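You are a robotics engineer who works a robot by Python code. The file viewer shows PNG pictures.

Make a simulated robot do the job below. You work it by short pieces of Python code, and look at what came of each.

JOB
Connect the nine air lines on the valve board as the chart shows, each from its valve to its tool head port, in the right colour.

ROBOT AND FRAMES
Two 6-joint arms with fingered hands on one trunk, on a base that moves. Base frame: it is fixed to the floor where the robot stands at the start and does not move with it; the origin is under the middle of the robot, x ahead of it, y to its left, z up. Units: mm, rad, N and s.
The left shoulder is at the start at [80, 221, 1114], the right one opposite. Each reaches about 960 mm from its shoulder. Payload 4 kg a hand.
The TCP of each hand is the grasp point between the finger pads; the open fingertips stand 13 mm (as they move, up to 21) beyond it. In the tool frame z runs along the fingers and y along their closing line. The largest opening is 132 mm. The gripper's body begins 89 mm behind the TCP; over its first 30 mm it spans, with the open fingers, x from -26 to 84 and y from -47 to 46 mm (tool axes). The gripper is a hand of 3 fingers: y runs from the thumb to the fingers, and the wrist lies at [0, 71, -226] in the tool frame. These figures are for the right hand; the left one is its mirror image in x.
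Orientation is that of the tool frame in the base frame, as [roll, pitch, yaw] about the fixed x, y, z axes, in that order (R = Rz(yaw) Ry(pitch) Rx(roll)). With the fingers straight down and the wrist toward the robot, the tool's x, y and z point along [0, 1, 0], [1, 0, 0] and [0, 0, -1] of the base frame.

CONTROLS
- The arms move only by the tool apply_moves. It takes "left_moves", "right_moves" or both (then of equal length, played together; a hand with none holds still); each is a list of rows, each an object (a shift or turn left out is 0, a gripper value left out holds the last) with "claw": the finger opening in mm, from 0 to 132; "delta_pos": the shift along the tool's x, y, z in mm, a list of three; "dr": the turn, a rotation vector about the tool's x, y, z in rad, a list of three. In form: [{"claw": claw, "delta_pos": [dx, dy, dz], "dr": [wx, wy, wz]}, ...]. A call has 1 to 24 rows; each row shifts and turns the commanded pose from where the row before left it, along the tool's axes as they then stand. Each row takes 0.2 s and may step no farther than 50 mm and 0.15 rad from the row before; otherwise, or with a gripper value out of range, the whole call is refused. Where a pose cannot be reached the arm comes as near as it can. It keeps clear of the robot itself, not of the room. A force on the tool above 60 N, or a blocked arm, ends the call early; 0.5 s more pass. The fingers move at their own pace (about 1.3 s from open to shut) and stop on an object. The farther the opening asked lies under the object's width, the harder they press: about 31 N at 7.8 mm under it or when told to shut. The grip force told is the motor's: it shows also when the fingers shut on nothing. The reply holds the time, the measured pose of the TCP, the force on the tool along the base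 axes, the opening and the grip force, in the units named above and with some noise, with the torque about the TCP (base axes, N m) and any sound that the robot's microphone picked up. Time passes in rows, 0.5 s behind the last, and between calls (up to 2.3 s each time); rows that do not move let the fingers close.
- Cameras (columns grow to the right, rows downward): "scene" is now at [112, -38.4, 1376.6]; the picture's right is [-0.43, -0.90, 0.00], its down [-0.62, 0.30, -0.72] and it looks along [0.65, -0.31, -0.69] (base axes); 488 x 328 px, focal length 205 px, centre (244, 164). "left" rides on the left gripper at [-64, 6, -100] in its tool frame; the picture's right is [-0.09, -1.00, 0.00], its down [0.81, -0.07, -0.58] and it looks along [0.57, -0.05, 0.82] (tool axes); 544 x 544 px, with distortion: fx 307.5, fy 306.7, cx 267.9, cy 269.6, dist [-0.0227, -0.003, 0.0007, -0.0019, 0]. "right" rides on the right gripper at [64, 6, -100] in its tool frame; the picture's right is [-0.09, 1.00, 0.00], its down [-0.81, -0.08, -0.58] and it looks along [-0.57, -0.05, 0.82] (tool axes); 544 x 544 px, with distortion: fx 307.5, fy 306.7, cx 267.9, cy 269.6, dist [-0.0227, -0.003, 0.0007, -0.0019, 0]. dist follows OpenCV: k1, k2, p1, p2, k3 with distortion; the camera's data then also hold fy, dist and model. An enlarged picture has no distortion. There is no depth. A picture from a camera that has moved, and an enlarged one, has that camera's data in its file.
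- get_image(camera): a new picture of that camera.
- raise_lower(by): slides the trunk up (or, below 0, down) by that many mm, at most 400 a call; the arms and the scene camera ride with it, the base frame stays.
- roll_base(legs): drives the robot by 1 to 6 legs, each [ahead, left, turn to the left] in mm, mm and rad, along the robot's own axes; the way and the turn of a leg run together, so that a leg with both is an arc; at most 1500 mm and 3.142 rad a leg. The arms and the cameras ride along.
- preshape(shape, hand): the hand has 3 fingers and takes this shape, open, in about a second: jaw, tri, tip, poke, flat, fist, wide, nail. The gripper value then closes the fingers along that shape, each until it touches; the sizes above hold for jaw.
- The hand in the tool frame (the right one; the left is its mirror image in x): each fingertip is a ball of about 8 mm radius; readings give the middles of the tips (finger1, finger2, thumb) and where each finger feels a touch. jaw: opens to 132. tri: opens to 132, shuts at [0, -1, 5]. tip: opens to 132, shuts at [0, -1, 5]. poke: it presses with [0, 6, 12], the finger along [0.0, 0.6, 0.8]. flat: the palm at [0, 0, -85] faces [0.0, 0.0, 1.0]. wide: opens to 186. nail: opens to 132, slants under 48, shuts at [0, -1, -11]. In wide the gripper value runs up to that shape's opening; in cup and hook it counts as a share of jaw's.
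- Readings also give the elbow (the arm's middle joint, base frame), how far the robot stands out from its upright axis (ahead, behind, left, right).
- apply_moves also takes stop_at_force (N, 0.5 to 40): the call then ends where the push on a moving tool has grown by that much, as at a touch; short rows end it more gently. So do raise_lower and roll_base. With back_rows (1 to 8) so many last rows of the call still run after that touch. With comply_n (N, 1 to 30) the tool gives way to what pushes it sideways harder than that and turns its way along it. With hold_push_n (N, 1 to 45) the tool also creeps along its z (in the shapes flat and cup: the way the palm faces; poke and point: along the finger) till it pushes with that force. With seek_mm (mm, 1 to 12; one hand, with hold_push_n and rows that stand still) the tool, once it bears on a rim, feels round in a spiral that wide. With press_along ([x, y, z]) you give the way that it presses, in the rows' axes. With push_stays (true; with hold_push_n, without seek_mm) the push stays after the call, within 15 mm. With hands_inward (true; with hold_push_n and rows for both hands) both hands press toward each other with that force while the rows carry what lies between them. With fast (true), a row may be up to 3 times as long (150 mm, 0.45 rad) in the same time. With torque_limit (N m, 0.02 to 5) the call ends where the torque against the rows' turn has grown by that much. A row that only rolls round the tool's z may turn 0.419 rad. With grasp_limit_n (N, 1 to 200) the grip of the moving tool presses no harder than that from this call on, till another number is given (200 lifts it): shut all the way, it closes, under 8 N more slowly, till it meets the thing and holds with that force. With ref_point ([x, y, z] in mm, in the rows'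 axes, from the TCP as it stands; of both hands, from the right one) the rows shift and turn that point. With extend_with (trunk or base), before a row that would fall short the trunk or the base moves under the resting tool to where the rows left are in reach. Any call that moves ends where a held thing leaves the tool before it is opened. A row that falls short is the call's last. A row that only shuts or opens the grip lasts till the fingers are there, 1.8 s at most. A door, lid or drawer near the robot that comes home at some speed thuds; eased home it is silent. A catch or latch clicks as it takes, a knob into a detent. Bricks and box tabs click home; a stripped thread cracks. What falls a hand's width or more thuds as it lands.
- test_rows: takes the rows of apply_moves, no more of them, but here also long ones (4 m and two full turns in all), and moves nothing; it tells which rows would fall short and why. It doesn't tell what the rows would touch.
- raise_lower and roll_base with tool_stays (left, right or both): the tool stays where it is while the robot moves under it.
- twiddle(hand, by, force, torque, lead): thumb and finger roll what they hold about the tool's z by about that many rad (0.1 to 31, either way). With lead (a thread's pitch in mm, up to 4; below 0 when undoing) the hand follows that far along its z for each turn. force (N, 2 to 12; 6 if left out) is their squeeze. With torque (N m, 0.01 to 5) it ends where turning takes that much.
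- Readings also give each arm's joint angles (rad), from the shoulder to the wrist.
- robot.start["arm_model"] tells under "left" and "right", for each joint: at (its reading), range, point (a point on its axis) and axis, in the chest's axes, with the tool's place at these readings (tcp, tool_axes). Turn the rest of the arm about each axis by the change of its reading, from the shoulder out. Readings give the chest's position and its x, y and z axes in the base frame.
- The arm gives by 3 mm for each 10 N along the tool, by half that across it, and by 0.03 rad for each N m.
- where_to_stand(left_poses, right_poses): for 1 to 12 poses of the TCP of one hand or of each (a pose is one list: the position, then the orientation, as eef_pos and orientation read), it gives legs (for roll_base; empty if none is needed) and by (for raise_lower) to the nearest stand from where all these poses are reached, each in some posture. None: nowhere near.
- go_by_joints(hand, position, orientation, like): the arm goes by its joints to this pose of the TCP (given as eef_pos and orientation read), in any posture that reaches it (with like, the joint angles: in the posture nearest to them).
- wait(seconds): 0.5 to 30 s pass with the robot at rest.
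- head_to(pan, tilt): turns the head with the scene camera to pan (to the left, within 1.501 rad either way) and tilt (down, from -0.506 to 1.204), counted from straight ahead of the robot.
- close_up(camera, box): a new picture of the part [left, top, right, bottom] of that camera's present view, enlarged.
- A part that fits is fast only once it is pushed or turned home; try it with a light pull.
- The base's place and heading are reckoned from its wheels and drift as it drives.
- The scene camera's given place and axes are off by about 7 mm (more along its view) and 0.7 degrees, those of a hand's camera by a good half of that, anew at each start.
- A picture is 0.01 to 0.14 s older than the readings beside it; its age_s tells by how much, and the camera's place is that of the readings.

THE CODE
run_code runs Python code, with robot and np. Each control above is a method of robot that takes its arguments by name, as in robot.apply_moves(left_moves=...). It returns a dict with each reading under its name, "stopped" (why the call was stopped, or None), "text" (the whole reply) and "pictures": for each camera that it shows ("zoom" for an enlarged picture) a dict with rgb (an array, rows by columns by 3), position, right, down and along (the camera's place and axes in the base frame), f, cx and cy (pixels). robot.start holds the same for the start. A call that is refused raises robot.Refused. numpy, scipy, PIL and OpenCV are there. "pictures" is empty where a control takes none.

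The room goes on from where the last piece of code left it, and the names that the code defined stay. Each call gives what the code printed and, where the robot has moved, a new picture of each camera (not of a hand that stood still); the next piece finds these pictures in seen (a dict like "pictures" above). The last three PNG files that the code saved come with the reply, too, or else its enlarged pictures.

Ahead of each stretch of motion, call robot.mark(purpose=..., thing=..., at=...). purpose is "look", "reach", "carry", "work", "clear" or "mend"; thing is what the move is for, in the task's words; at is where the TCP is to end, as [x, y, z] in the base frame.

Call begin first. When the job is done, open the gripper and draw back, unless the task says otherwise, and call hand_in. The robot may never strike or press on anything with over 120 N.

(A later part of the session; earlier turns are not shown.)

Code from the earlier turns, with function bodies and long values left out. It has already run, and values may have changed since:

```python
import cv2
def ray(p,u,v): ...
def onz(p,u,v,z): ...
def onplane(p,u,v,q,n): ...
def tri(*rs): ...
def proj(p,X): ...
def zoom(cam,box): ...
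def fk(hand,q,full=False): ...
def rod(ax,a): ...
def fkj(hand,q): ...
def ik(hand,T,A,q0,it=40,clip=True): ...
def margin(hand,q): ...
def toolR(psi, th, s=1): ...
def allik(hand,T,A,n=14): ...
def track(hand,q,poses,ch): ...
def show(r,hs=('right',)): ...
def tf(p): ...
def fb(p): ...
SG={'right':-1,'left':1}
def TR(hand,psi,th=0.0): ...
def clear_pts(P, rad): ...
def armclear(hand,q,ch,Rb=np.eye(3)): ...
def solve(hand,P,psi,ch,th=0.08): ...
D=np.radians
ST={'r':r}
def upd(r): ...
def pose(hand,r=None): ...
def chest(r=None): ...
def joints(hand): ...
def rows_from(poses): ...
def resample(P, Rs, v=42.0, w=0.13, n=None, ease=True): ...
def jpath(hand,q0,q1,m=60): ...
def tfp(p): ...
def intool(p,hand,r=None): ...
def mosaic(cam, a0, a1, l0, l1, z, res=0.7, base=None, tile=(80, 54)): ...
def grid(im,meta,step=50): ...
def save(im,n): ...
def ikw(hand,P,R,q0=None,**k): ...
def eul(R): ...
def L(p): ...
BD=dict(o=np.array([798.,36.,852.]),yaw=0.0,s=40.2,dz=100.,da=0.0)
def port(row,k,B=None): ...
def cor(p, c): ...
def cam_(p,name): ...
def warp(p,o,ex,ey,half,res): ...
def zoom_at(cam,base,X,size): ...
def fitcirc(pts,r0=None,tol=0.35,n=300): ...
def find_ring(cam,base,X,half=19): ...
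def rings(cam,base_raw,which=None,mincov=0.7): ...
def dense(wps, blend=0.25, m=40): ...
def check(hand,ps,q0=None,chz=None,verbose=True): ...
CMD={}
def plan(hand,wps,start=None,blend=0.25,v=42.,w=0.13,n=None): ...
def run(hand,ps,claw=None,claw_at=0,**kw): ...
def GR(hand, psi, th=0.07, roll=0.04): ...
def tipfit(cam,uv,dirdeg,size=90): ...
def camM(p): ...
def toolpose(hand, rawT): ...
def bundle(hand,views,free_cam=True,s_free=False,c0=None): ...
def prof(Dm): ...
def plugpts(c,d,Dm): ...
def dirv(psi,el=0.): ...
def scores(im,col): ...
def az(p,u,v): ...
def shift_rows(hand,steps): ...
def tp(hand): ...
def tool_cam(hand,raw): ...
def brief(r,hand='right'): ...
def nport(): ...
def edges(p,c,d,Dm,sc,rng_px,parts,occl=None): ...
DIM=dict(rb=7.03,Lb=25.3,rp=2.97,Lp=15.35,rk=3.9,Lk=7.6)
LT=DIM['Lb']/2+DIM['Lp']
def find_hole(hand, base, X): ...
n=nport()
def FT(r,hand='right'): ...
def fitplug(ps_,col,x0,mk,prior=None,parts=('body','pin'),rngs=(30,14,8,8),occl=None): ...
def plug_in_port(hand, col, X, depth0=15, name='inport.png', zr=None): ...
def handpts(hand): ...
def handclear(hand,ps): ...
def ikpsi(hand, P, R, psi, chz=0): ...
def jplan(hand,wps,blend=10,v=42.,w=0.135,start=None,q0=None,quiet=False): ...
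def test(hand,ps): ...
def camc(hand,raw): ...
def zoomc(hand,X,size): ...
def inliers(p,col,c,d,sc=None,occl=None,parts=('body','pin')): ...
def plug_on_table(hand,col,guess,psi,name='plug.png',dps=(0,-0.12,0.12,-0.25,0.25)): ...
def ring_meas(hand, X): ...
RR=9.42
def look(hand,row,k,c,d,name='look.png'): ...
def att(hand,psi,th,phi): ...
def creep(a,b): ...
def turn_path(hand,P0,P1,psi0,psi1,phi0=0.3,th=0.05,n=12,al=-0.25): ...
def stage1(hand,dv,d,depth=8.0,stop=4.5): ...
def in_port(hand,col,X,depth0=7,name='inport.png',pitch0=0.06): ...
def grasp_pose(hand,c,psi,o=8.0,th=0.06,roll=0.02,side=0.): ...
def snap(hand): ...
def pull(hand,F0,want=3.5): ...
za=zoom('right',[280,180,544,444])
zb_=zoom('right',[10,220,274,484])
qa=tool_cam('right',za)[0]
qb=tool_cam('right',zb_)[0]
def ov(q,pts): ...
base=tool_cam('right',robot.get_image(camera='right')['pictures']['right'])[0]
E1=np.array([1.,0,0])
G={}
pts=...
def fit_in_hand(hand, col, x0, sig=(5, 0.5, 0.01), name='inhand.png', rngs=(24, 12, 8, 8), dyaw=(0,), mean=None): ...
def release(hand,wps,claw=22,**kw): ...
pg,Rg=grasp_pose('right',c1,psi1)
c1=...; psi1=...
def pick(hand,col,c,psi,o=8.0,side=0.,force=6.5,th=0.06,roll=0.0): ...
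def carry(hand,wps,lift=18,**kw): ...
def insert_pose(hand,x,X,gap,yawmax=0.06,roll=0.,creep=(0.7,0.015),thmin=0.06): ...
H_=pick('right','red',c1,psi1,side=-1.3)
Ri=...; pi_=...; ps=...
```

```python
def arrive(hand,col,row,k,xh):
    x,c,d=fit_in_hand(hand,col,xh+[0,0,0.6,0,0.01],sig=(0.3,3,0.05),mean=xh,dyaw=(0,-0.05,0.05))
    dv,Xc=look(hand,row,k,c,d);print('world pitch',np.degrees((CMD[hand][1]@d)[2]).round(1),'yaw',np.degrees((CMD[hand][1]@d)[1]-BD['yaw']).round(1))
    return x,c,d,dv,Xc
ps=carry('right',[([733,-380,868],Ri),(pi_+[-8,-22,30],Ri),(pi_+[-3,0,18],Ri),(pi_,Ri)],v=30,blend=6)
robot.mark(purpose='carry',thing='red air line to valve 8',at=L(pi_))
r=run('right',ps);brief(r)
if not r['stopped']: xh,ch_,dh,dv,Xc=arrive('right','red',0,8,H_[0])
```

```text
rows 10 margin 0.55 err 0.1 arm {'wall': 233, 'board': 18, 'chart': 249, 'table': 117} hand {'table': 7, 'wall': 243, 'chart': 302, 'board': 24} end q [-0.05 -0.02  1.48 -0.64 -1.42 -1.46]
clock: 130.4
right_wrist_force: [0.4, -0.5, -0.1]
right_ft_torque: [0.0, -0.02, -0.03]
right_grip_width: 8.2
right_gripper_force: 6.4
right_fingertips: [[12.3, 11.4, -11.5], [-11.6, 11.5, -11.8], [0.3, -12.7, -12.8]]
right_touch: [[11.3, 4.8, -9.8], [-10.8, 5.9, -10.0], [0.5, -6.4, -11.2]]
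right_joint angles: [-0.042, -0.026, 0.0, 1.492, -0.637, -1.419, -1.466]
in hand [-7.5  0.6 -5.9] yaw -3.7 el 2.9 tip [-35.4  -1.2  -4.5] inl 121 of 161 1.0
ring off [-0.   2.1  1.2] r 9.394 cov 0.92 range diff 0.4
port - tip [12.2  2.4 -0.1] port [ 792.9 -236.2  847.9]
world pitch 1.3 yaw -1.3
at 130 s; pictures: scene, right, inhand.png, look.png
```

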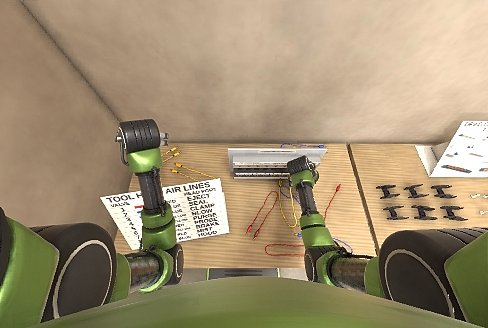

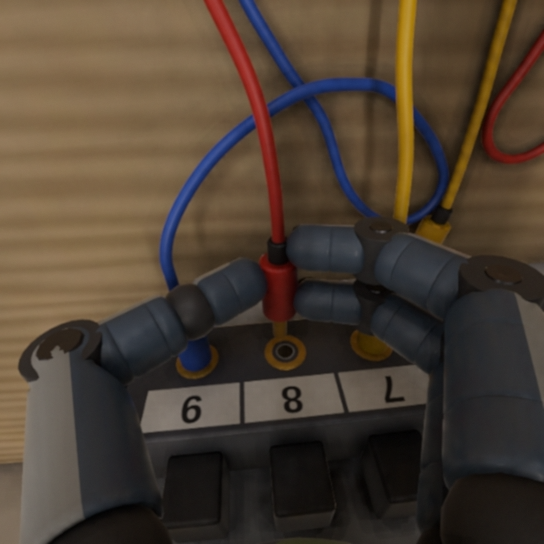

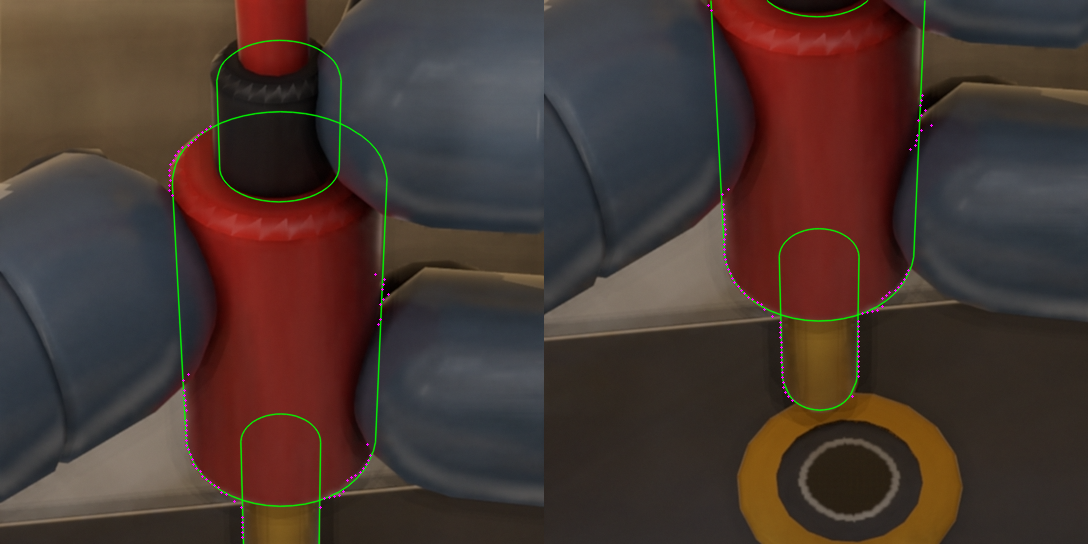

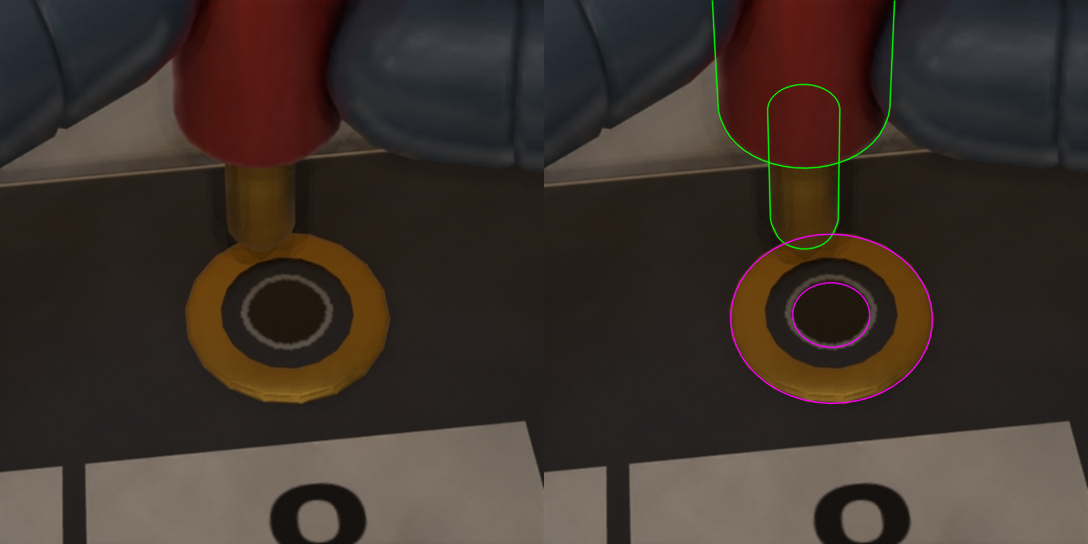

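```python
def stage1(hand,dv,depth=11.0,stop=6.0,grip=10):
    n=nport();T,A=CMD[hand];gap=dv@n;lat=dv-n*gap+[0,0,-0.3]
    k=max(3,int(np.ceil((gap-1.5)/3.5)));wts=np.r_[0.6,0.4,np.zeros(k-2)]
    steps=[lat*wts[i]+n*(gap-1.5)/k for i in range(k)]+[n*1.75,n*1.75]+[n*(depth-2)/5]*5
    r=upd(robot.apply_moves(**{hand+'_moves':shift_rows(hand,steps)},stop_at_force=stop,grasp_limit_n=grip))
    full=T+np.sum(steps,0);m=(pose(hand)[0]+tp(hand)[0])/2
    if r['stopped']:
        print(r['stopped'][:60]);CMD[hand]=(full+n*((m-full)@n),A)
    else: CMD[hand]=(full,A)
    ST['depth']=(m-T)@n-gap
    print('F',FT(r,hand),'grip',r[hand+'_grip_width'],r[hand+'_gripper_force'],r.get(hand+'_touch'),'depth by arm',round(ST['depth'],1),r.get('heard'))
    return r
def stage2(hand,depth,grip=22):
    n=nport();T,A=CMD[hand];F0=max(0,-FT(ST['r'],hand)[0]@n);go=(15.5-depth)+(13-F0)*0.55;k=int(np.ceil(go/1.7))
    steps=[n*go/k]*k
    r=upd(robot.apply_moves(**{hand+'_moves':shift_rows(hand,steps)+[{},{}]},stop_at_force=max(8,18-F0),grasp_limit_n=grip))
    full=T+np.sum(steps,0);m=(pose(hand)[0]+tp(hand)[0])/2
    CMD[hand]=(full+n*((m-full)@n),A) if r['stopped'] else (full,A)
    print('home:',r.get('heard'),r['stopped'] and r['stopped'][:40],'F',FT(r,hand),'grip',r[hand+'_grip_width'],r[hand+'_gripper_force'],r.get(hand+'_touch'),m)
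    return r
robot.mark(purpose='work',thing='red air line into valve 8',at=L(Xc+[-21,0,-6]))
r=stage1('right',dv);x,X1=in_port('right','red',Xc,pitch0=0.0)
if x[0]>5.5 and ST['depth']>4:
    r=stage2('right',x[0]);s1=snap('right');save(s1,'snap.png')
```

```text
stopped in row 9 (right hand): the force on the tool changed
F (array([ 1.207, -1.32 ,  1.9  ]), array([ 0.121,  0.014, -0.01 ])) grip 7.9 9.6 [[10.8, 4.1, -10.1], [-10.5, 6.4, -10.3], [-0.3, -6.7, -11.3]] depth by arm 3.2 None
ring (array([ 793. , -235.5,  846.2]), 0.81) depth 3.8 yaw,pitch [0.7 0.2] [-0.1  0.1] inl 43 52
at 133 s; pictures: scene, right, inport.png
```

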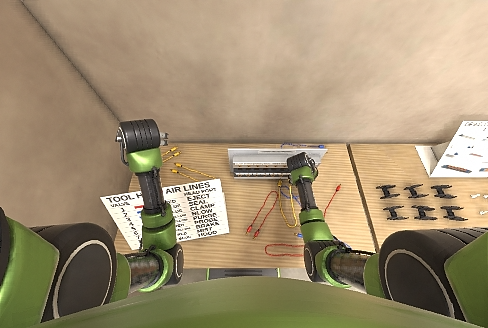

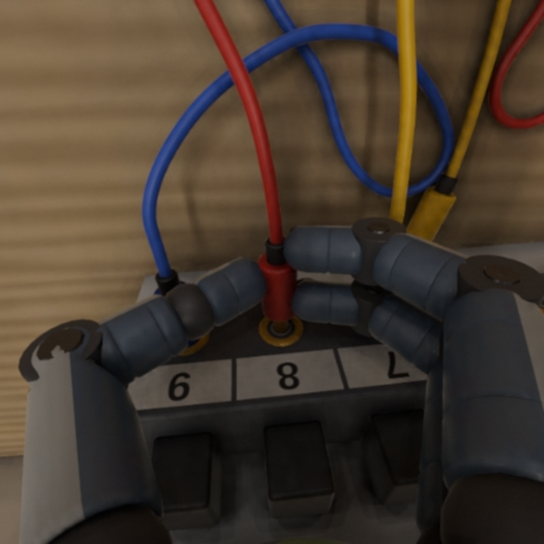

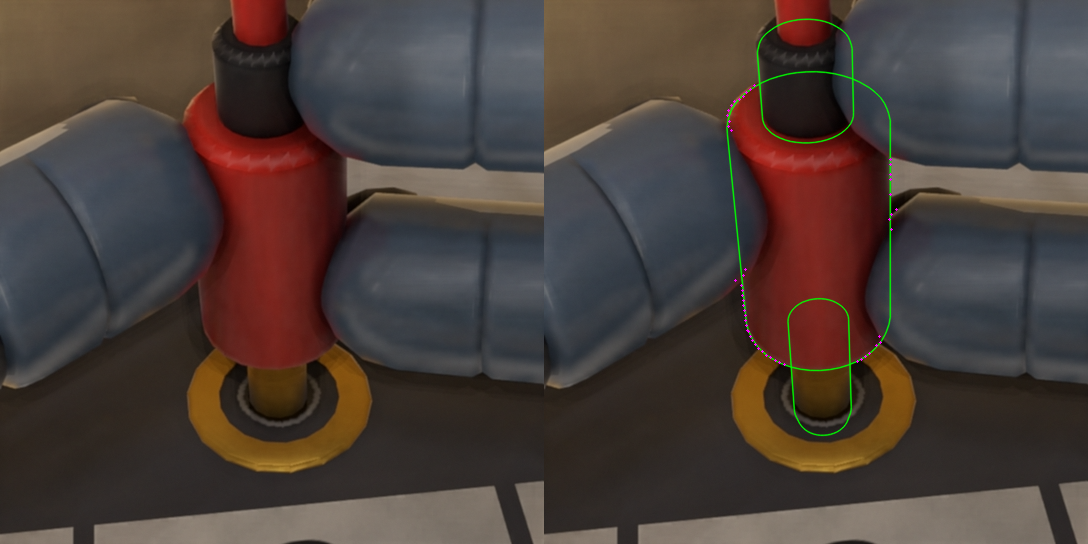

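```python
def roll_about(hand,Xax,ang,adv=0.,k=2):
    n=nport();T,A=CMD[hand];ps=[(T,A)]
    for i in range(1,k+1):
        Q=rod(n,ang*i/k);ps.append((Xax+Q@(T-Xax)+n*adv*i/k,Q@A))
    return ps
Xax=CMD['right'][0]+CMD['right'][1]@np.array([0,0.5,-8.0])
ps=roll_about('right',Xax,0.06,0.5);T,A=ps[-1]
ps+=[(T+n*1.7*i,A) for i in range(1,6)]
r=upd(robot.apply_moves(right_moves=rows_from(ps),stop_at_force=8))
m=(pose('right')[0]+tp('right')[0])/2;full=ps[-1][0];CMD['right']=(full+n*((m-full)@n),A) if r['stopped'] else ps[-1]
brief(r);print(FT(r),m);x,X1=in_port('right','red',Xc,pitch0=0.0)
```

```text
clock: 134.5
right_wrist_force: [-6.3, 1.4, 3.5]
right_ft_torque: [-0.01, -0.05, -0.02]
right_grip_width: 7.9
right_gripper_force: 10.2
right_fingertips: [[12.3, 9.5, -11.6], [-12.2, 11.2, -11.0], [0.3, -12.7, -12.8]]
right_touch: [[10.4, 4.9, -9.0], [-11.1, 6.3, -10.4], [0.8, -6.8, -10.9]]
right_joint angles: [-0.012, 0.031, 0.0, 1.436, -0.576, -1.4, -1.496]
(array([-6.443, -0.376,  3.5  ]), array([ 0.004, -0.051, -0.02 ])) [ 766.848 -237.343  840.679]
ring (array([ 794. , -236.6,  849.2]), 0.64) depth 8.8 yaw,pitch [-1.3  0.9] [ 0.1 -0.2] inl 36 59
at 134 s; pictures: scene, right, inport.png
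```

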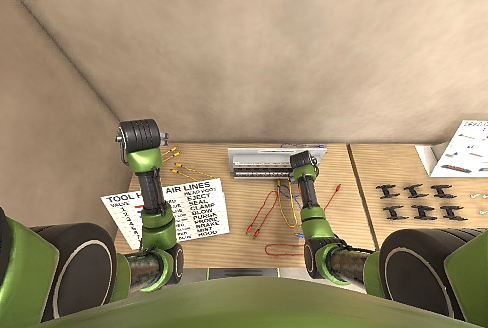

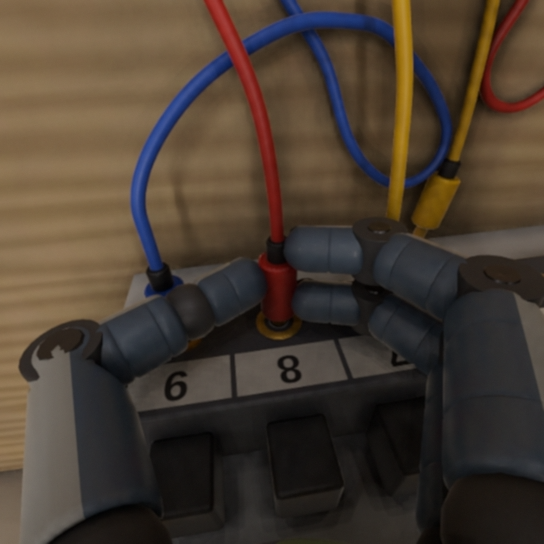

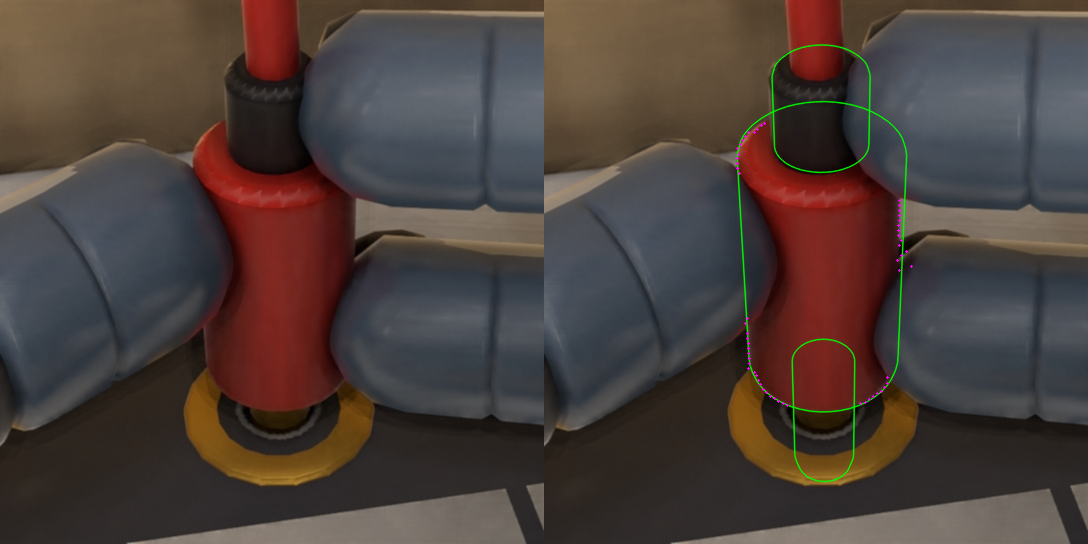

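```python
def stage2(hand,depth,grip=22,Ftarget=13):
    n=nport();T,A=CMD[hand];F=FT(ST['r'],hand)[0];F0=max(0,-F@n);go=(15.5-depth)+(Ftarget-F0)*0.55;k=int(np.ceil(go/1.7))
    fix=np.array([0,np.clip(F[1]*0.25,-0.8,0.8)*(abs(F[1])>1.2),np.clip(F[2]*0.2,-0.8,0.8)*(abs(F[2])>1.2)])
    steps=[n*go/k+fix*(i==0) for i in range(k)]
    rows=shift_rows(hand,steps);rows[0]['claw']=0
    r=upd(robot.apply_moves(**{hand+'_moves':rows+[{},{}]},stop_at_force=max(8,19-F0),grasp_limit_n=grip))
    full=T+np.sum(steps,0);m=(pose(hand)[0]+tp(hand)[0])/2
    CMD[hand]=(full+n*((m-full)@n),A) if r['stopped'] else (full,A)
    print('home:',[l for l in r['text'].split('\n') if 'heard' in l],r['stopped'] and r['stopped'][:40],'F',FT(r,hand),'grip',r[hand+'_grip_width'],r[hand+'_gripper_force'],r.get(hand+'_touch'),m)
    ST['snap']='snap' in r['text']
    return r
r=stage2('right',x[0]);s1=snap('right')
if ST['snap']:
    r=pull('right',max(0,-FT(r)[0]@n),want=4.5);s2=snap('right');save(np.concatenate([s1,s2],1),'snap.png')
```

```text
home: ['heard: snap'] None F (array([-14.057,   0.079,   2.51 ]), array([ 0.088, -0.235,  0.03 ])) grip 7.8 21.9 [[8.4, 4.9, -9.0], [-11.2, 7.2, -9.8], [0.1, -5.9, -12.2]] [ 773.205 -237.943  841.061]
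pull [ 3.995 -0.559 -0.92 ] grip 14.3 7.8 cmd [ 770.147 -235.787  841.168] meas [ 772.523 -238.322  842.   ] None None
at 138 s; pictures: scene, right, snap.png
```

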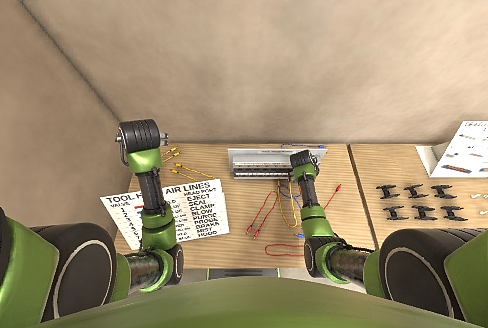

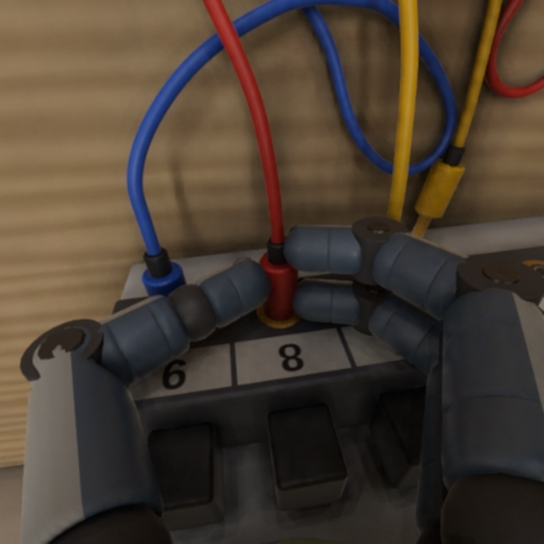

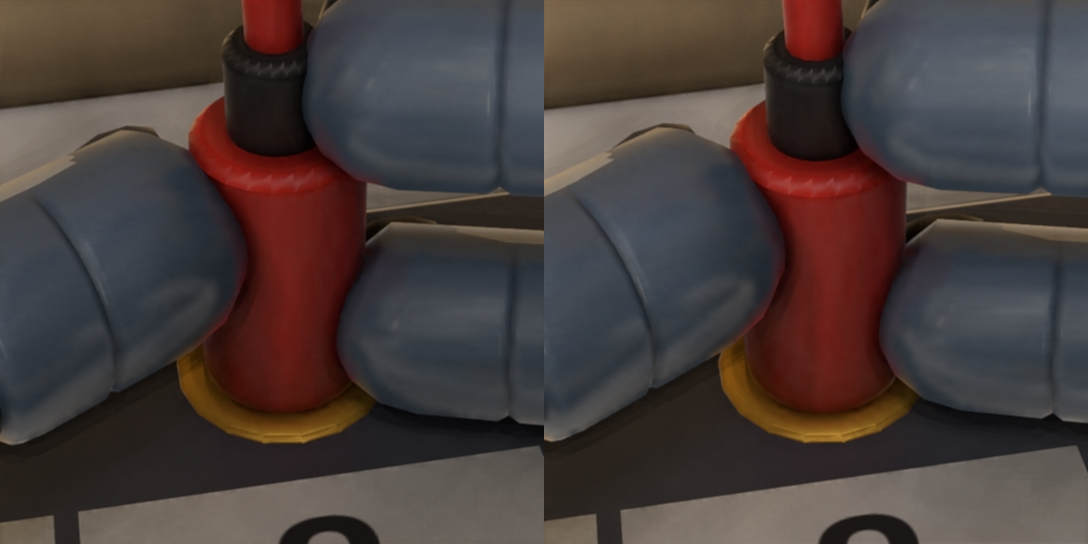

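```python
def letgo(hand,wps,claw=19,**kw):
    T,A=CMD[hand];T=T+nport()*1.0
    p1=[CMD[hand],(T+[0,0,0.3],A),(T+[0,0,2.5],A),(T+[-1,0,8],A)]
    return p1+jplan(hand,[(T+[-5,0,26],A)]+wps,start=p1[-1],**kw)[1:]
robot.mark(purpose='clear',thing='red air line in valve 8',at=L([730,-170,880]))
ps=letgo('right',[([728,-168,885],TR('right',D(-8),0.06))],v=32)
r=run('right',ps,claw=19);brief(r)
def mosaic(cam,a0,a1,l0,l1,z,res=0.7,tile=None):
    tile=tile or ((80,54) if cam=='scene' else (140,140))
    cv=(lambda p:cam_(p,'scene')) if cam=='scene' else (lambda p:camc(cam,p))
    base=cv(robot.get_image(camera=cam)['pictures'][cam])
    aa=np.arange(a1,a0,-res);ll=np.arange(l1,l0,-res)
    G=np.stack([np.repeat(aa,len(ll)),np.tile(ll,len(aa)),np.full(len(aa)*len(ll),z)],1)
    uv=proj(base,G);H,W=base['rgb'].shape[:2];front=(G-base['position'])@base['along']>20
    out=np.zeros((len(G),3),np.uint8);done=~front
    u0,v0=np.maximum(uv[front].min(0),0);u1,v1=np.minimum(uv[front].max(0),[W,H])
    for u in np.arange(u0,u1,tile[0]-2):
        for v in np.arange(v0,v1,tile[1]-2):
            uu=min(u,W-tile[0]);vv=min(v,H-tile[1])
            m=(uv[:,0]>=uu)&(uv[:,0]<=uu+tile[0])&(uv[:,1]>=vv)&(uv[:,1]<=vv+tile[1])&~done
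            if not m.any():continue
            zp=cv(zoom(cam,[uu,vv,uu+tile[0],vv+tile[1]]));q=proj(zp,G);hh,ww=zp['rgb'].shape[:2]
            m=(q[:,0]>=0)&(q[:,0]<=ww-1)&(q[:,1]>=0)&(q[:,1]<=hh-1)&~done
            im=cv2.remap(zp['rgb'],q[:,0].reshape(len(aa),-1).astype(np.float32),q[:,1].reshape(len(aa),-1).astype(np.float32),cv2.INTER_LINEAR).reshape(-1,3)
            out[m]=im[m];done|=m
    return out.reshape(len(aa),len(ll),3),(a1,l1,res)
def top(cam='scene',box=(400,860,-520,100),res=0.65,name='top1.png',z=None):
    M,m=mosaic(cam,*box,z or (812 if cam=='scene' else 803),res=res);save(grid(M,m),name)
top();top('right',(640,800,-290,-40),0.3,'top2.png')
```

```text
rows 5 margin 0.21 err 0.0 arm {'wall': 208, 'board': -7, 'chart': 187, 'table': 159} hand {'table': 45, 'wall': 222, 'chart': 224, 'board': 3} end q [-0.28 -0.    1.58 -0.67 -1.8  -1.21]
clock: 139.8
right_wrist_force: [0.8, -0.6, 0.0]
right_ft_torque: [-0.02, 0.0, -0.02]
right_grip_width: 19.2
right_gripper_force: 0.1
right_fingertips: [[11.9, 18.2, -11.3], [-12.1, 17.9, -11.1], [0.3, -18.7, -12.3]]
right_joint angles: [-0.283, -0.012, 0.0, 1.593, -0.679, -1.798, -1.208]
at 140 s; pictures: scene, right, top1.png, top2.png
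```

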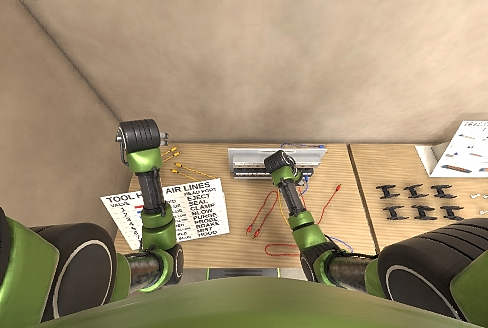

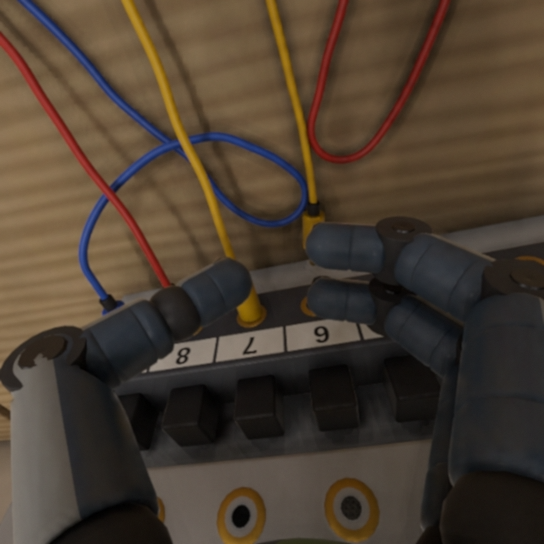

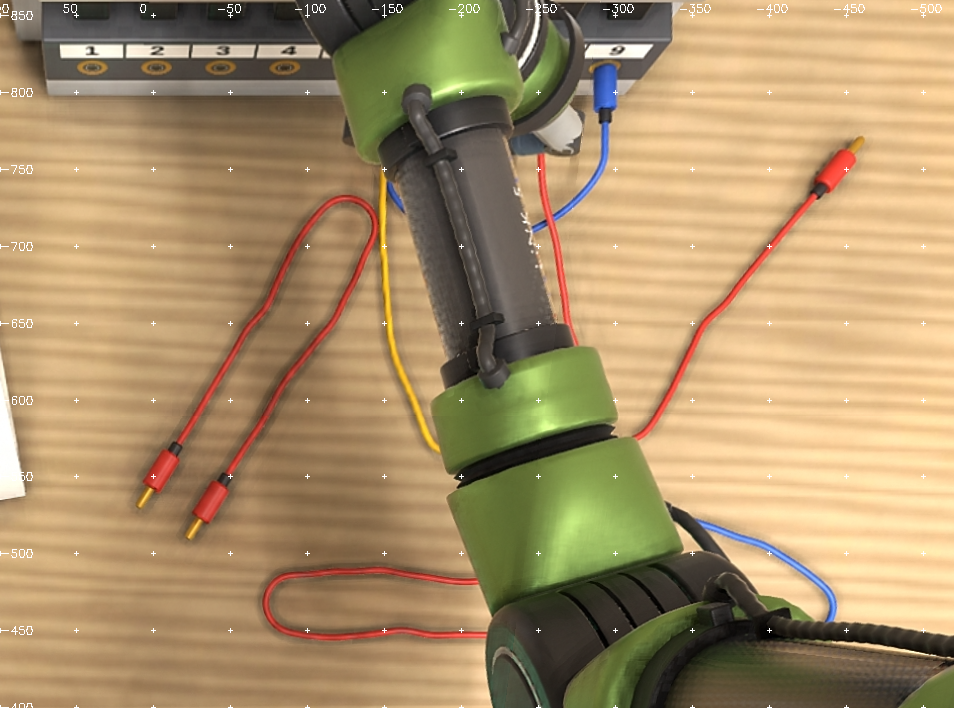

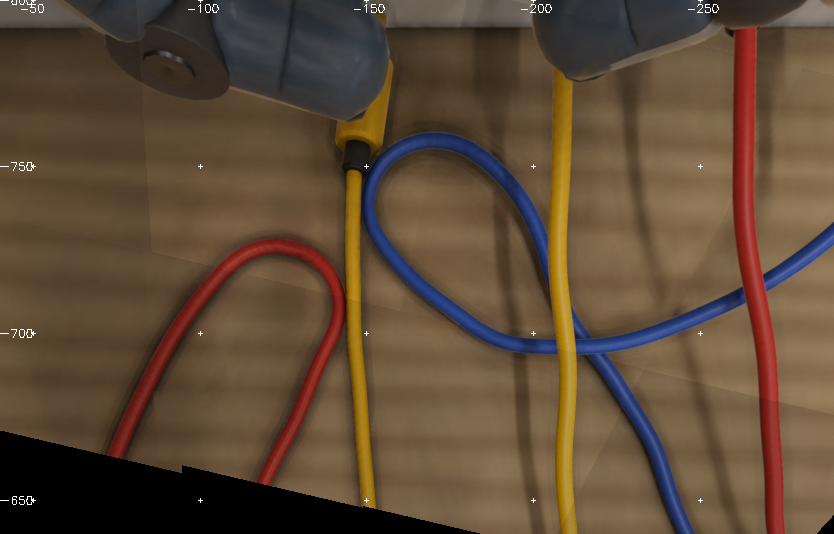

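```python
Rs_=GR('right',D(-5),0.06,0.15);th_=Rs_@np.array([0,-19,-1.5]);print(th_)
p0=np.array([696,-160,0])-th_*[1,1,0]+[0,0,802.2];p1=p0+[-4,62,0]
robot.mark(purpose='work',thing='yellow air line: sweep its free end clear of the board',at=L(p1))
ps=plan('right',[(p0+[0,0,30],Rs_),(p0,Rs_)],v=22,blend=0.1);check('right',ps)
r=run('right',ps);brief(r)
if not r['stopped'] and abs(FT(r)[0][2])<4:
    ps=plan('right',[(p1,Rs_),(p1+[10,-8,26],GR('right',D(-20),0.06,0.03))],v=16,blend=0.06)
    r=run('right',ps);brief(r)
    top('right',(640,800,-250,0),0.3,'top2.png')
```

```text
[ -1.576 -18.946  -1.354]
rows 6 margin 0.21 err 0.0 {'wall': 240, 'board': 30, 'chart': 163, 'table': 113} maxstep 0.07 end [-0.29 -0.06  1.42 -0.53 -1.54 -1.11]
clock: 141.4
right_wrist_force: [-0.6, -0.4, 1.1]
right_ft_torque: [0.0, -0.01, 0.01]
right_grip_width: 19.2
right_gripper_force: 0.1
right_fingertips: [[11.9, 18.2, -11.3], [-12.1, 17.9, -11.1], [0.2, -17.7, -12.0]]
right_joint angles: [-0.29, -0.068, 0.0, 1.435, -0.532, -1.539, -1.105]
clock: 143.4
right_wrist_force: [-0.1, 0.2, 0.9]
right_ft_torque: [0.0, -0.04, 0.04]
right_grip_width: 19.2
right_gripper_force: 0.0
right_fingertips: [[11.9, 18.2, -11.3], [-12.1, 17.9, -11.1], [-0.4, -18.7, -12.1]]
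right_joint angles: [-0.469, 0.065, 0.0, 1.346, -0.499, -1.864, -0.764]
at 143 s; pictures: scene, right, top2.png
```

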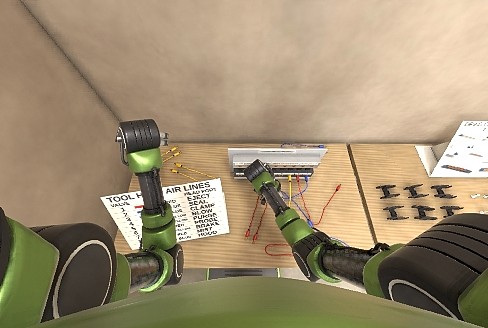

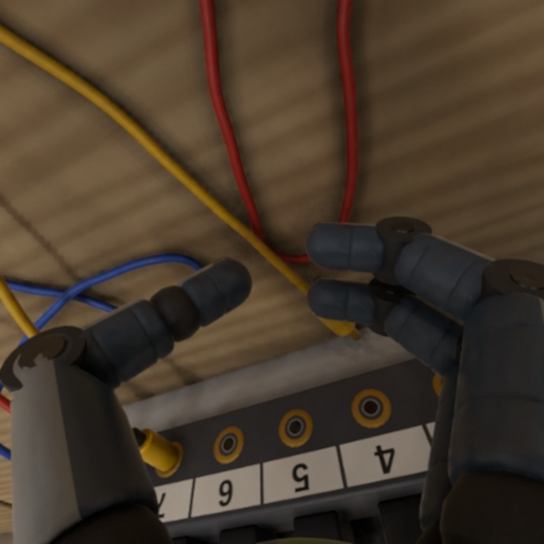

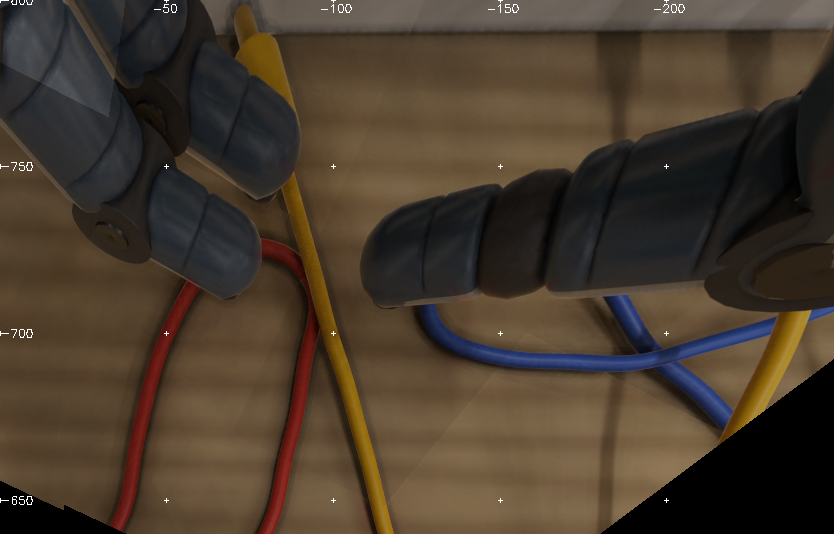

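```python
c1=np.array([771,-79,803.8]);psi1=D(12);pg,Rg=grasp_pose('right',c1,psi1,th=0.11,roll=0.0)
robot.mark(purpose='reach',thing='yellow air line from valve 7, free plug',at=L(pg))
ps=plan('right',[(pg+[-6,0,30],Rg)],v=24);check('right',ps);print(handclear('right',ps))
r=run('right',ps,claw=22);brief(r)
c1,psi1=plug_on_table('right','yellow',c1,psi1)
```

```text
rows 6 margin 0.15 err 0.0 {'wall': 230, 'board': 15, 'chart': 79, 'table': 136} maxstep 0.1 end [-0.47  0.1   1.29 -0.7  -1.52 -1.18]
{'table': 16, 'wall': 228, 'chart': 131, 'board': 9}
clock: 145.0
right_wrist_force: [-0.5, 0.1, -0.5]
right_ft_torque: [0.0, 0.02, -0.01]
right_grip_width: 21.9
right_gripper_force: 0.1
right_fingertips: [[11.9, 18.6, -10.3], [-11.6, 18.6, -11.4], [0.3, -19.7, -11.6]]
right_joint angles: [-0.475, 0.091, 0.0, 1.306, -0.696, -1.525, -1.182]
plug [768.205 -79.276] 15.4 inl 67 of 94 0.85
at 145 s; pictures: scene, right, plug.png
```

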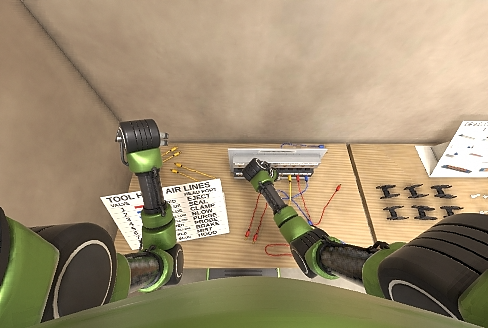

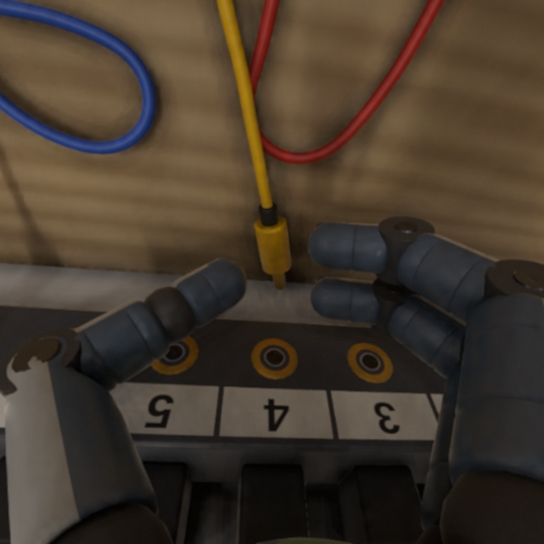

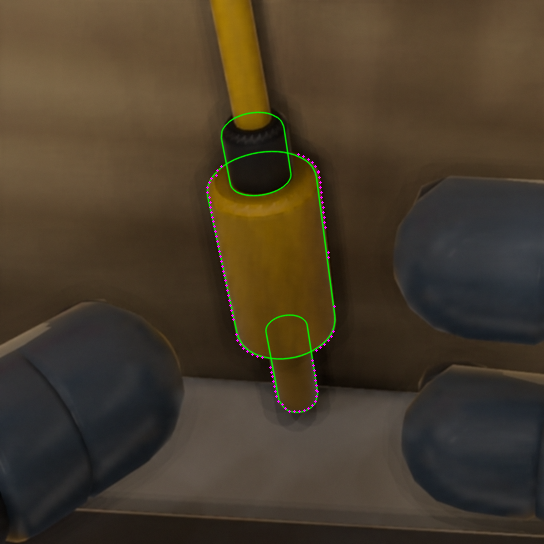

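```python
def carry(hand,wps,lift=18,back=0.,**kw):
    T,A=CMD[hand];b=-nport()*back
    p1=[(T,A),(T+[0,0,4]+b*0.2,A),(T+[0,0,11]+b*0.6,A)]
    p2=jplan(hand,[(T+[0,0,lift+6]+b,A)]+wps,start=p1[-1],**kw)
    return p1+p2[1:]
H_=pick('right','yellow',c1+[-0.8,-0.2,0],psi1-0.02,th=0.11)
if H_:
    xh=H_[0]
    pi_,Ri=insert_pose('right',xh,port(1,9),13.0,creep=(0.3,0.0))
    ps=carry('right',[([738,-110,890],TR('right',D(5),0.12)),(pi_+[-12,40,0],Ri),(pi_,Ri)],back=12,v=36,blend=8)
    robot.mark(purpose='carry',thing='yellow air line from valve 7 to BRAKE',at=L(pi_))
    r=run('right',ps);brief(r)
    if not r['stopped']: xh,ch_,dh,dv,Xc=arrive('right','yellow',1,9,H_[0])
```

```text
down 799.4 [[15.3, 12.7, -3.5], None, [5.2, -19.4, -2.3]] [-0.057  0.202  0.73 ]
in hand [-7.6  0.5 -5.6] yaw 0.9 el 6.3 tip [-35.4   0.9  -2.5] inl 84 of 92 0.5
shut 9.1 6.7 [[11.7, 11.4, -11.2], [-12.1, 11.8, -11.0], [-0.6, -13.6, -12.0]] [[9.4, 5.3, -10.3], [-10.9, 6.3, -10.3], [1.9, -9.2, -7.0]] 798.3
in hand [-7.2 -0.2 -6. ] yaw -3.8 el 6.3 tip [-35.   -2.1  -3. ] inl 45 of 82 1.51
rows 9 margin 0.3 err 0.1 arm {'wall': 236, 'board': 21, 'chart': 82, 'table': 116} hand {'table': 9, 'wall': 236, 'chart': 170, 'board': 17} end q [ 0.02 -0.06  1.81 -0.69 -1.57 -1.68]
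clock: 150.9
right_wrist_force: [-0.1, 0.2, 0.1]
right_ft_torque: [-0.01, -0.01, -0.03]
right_grip_width: 9.8
right_gripper_force: 6.2
right_fingertips: [[11.7, 11.4, -11.2], [-12.1, 11.8, -11.0], [-0.5, -13.4, -13.1]]
right_touch: [[11.5, 4.5, -10.2], [-11.1, 6.3, -9.5], [-0.2, -6.4, -11.3]]
right_joint angles: [0.024, -0.072, 0.0, 1.824, -0.689, -1.569, -1.679]
in hand [-7.2  0.1 -6.2] yaw -3.8 el 6.3 tip [-34.9  -1.8  -3.1] inl 69 of 115 1.33
ring off [-0.   1.6 -0.8] r 9.268 cov 0.92 range diff 2.4
port - tip [14.1  1.4 -1.9] port [ 793.8 -276.7  945.9]
world pitch -0.0 yaw -0.8
at 151 s; pictures: scene, right, inhand0.png, inhand.png, look.png
```

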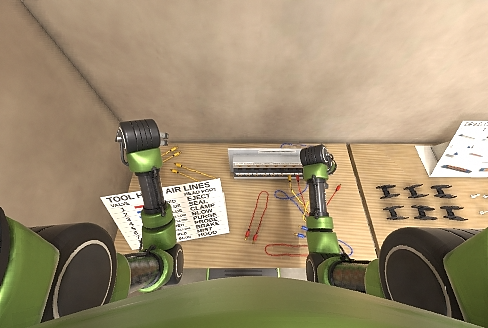

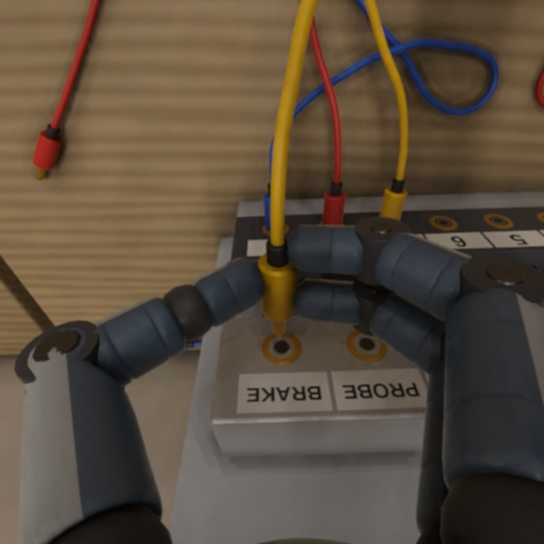

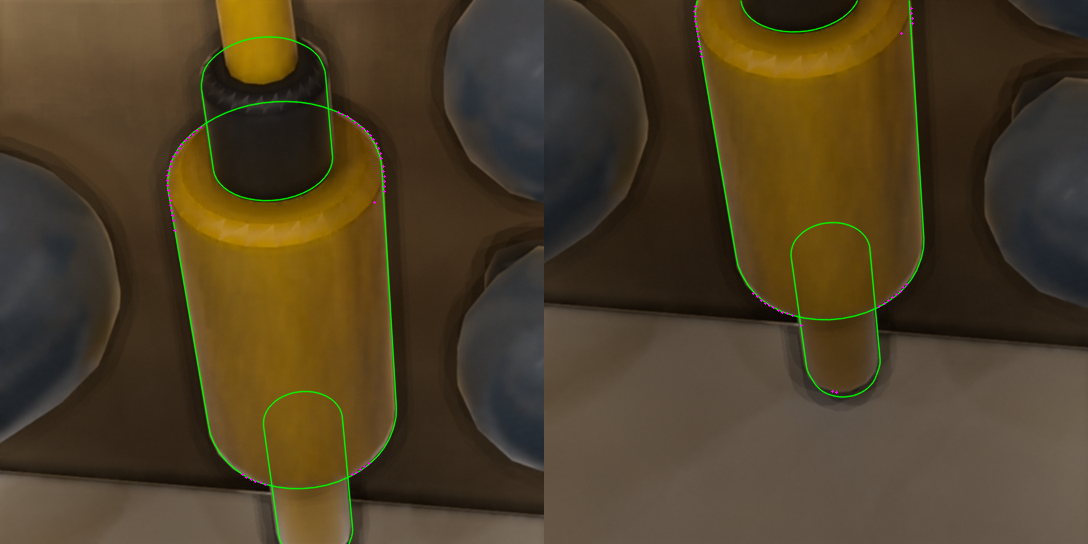

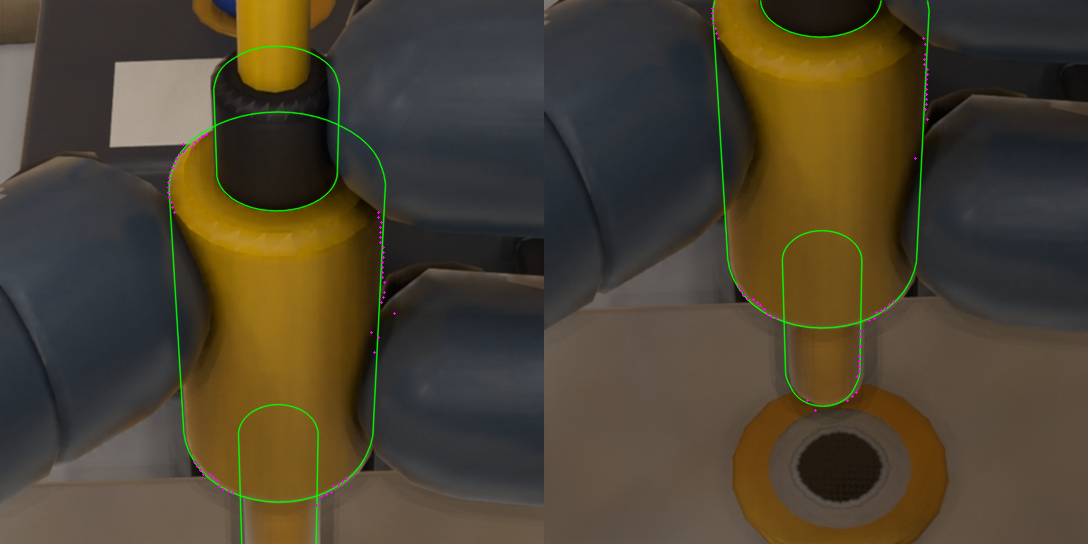

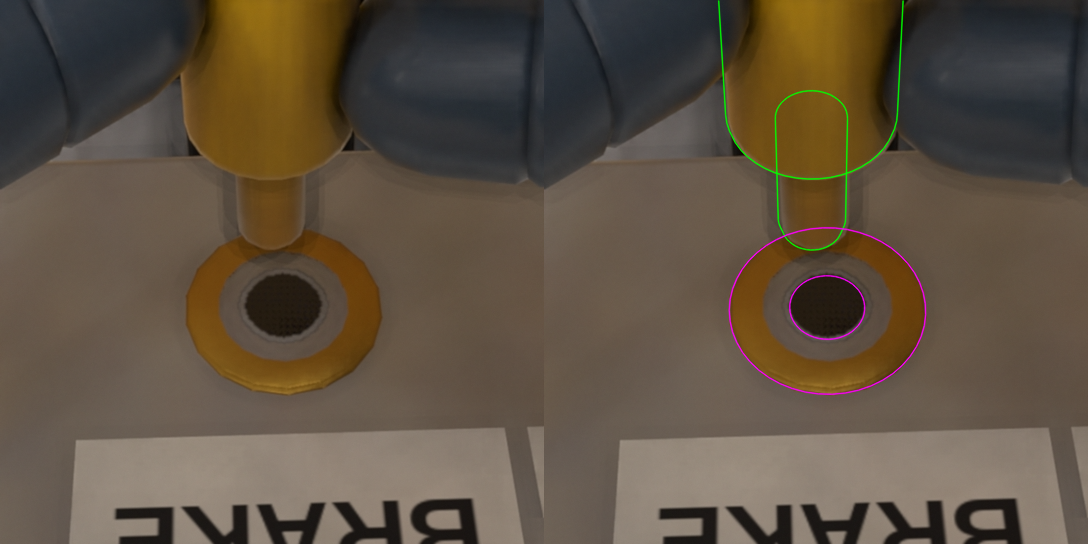

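```python
import builtins
def setRR(row):
    global RR; RR=9.32 if row else 9.42
def insert(hand,col,row,k,dv,Xc,label):
    setRR(row);n=nport()
    robot.mark(purpose='work',thing=label,at=L(Xc+[-21,0,-6]))
    r=stage1(hand,dv,depth=12.0,stop=8.0);x,X1=in_port(hand,col,Xc,depth0=float(np.clip(ST['depth']+0.5,2,12)),pitch0=0.0)
    dep=0.5*(x[0]+ST['depth']+0.5)
    if not(x[0]>5.5 and ST['depth']>4.5): print('not in far enough');return False
    r=stage2(hand,dep);s1=snap(hand)
    if not ST['snap']: save(s1,'snap.png');return False
    r=pull(hand,max(0,-FT(r,hand)[0]@n),want=4.5);s2=snap(hand);save(np.concatenate([s1,s2],1),'snap.png')
    return True
ok=insert('right','yellow',1,9,np.array([13.5,1.4,-1.4]),Xc,'yellow air line from valve 7 into BRAKE');print(ok)
```

```text
F (array([-5.001, -0.694,  2.   ]), array([ 0.011, -0.111,  0.02 ])) grip 7.9 10.2 [[9.9, 4.5, -9.7], [-11.6, 6.3, -10.4], [-0.4, -7.2, -10.6]] depth by arm 8.6 None
ring (array([ 794.9, -276.1,  947.5]), 0.64) depth 9.0 yaw,pitch [-0.1  0.6] [ 0.  -0.3] inl 39 46
home: ['heard: snap'] None F (array([-13.593,   0.2  ,   0.86 ]), array([-0.014, -0.17 ,  0.05 ])) grip 8.4 22.3 [[9.8, 6.3, -10.2], [-10.5, 5.9, -10.8], [0.3, -6.2, -12.1]] [ 773.708 -278.654  939.854]
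pull [ 3.317 -0.076 -1.16 ] grip 14.4 8.3 cmd [ 771.684 -276.963  939.601] meas [ 772.978 -279.05   941.6  ] None None
True
at 157 s; pictures: scene, right, inport.png, snap.png
```

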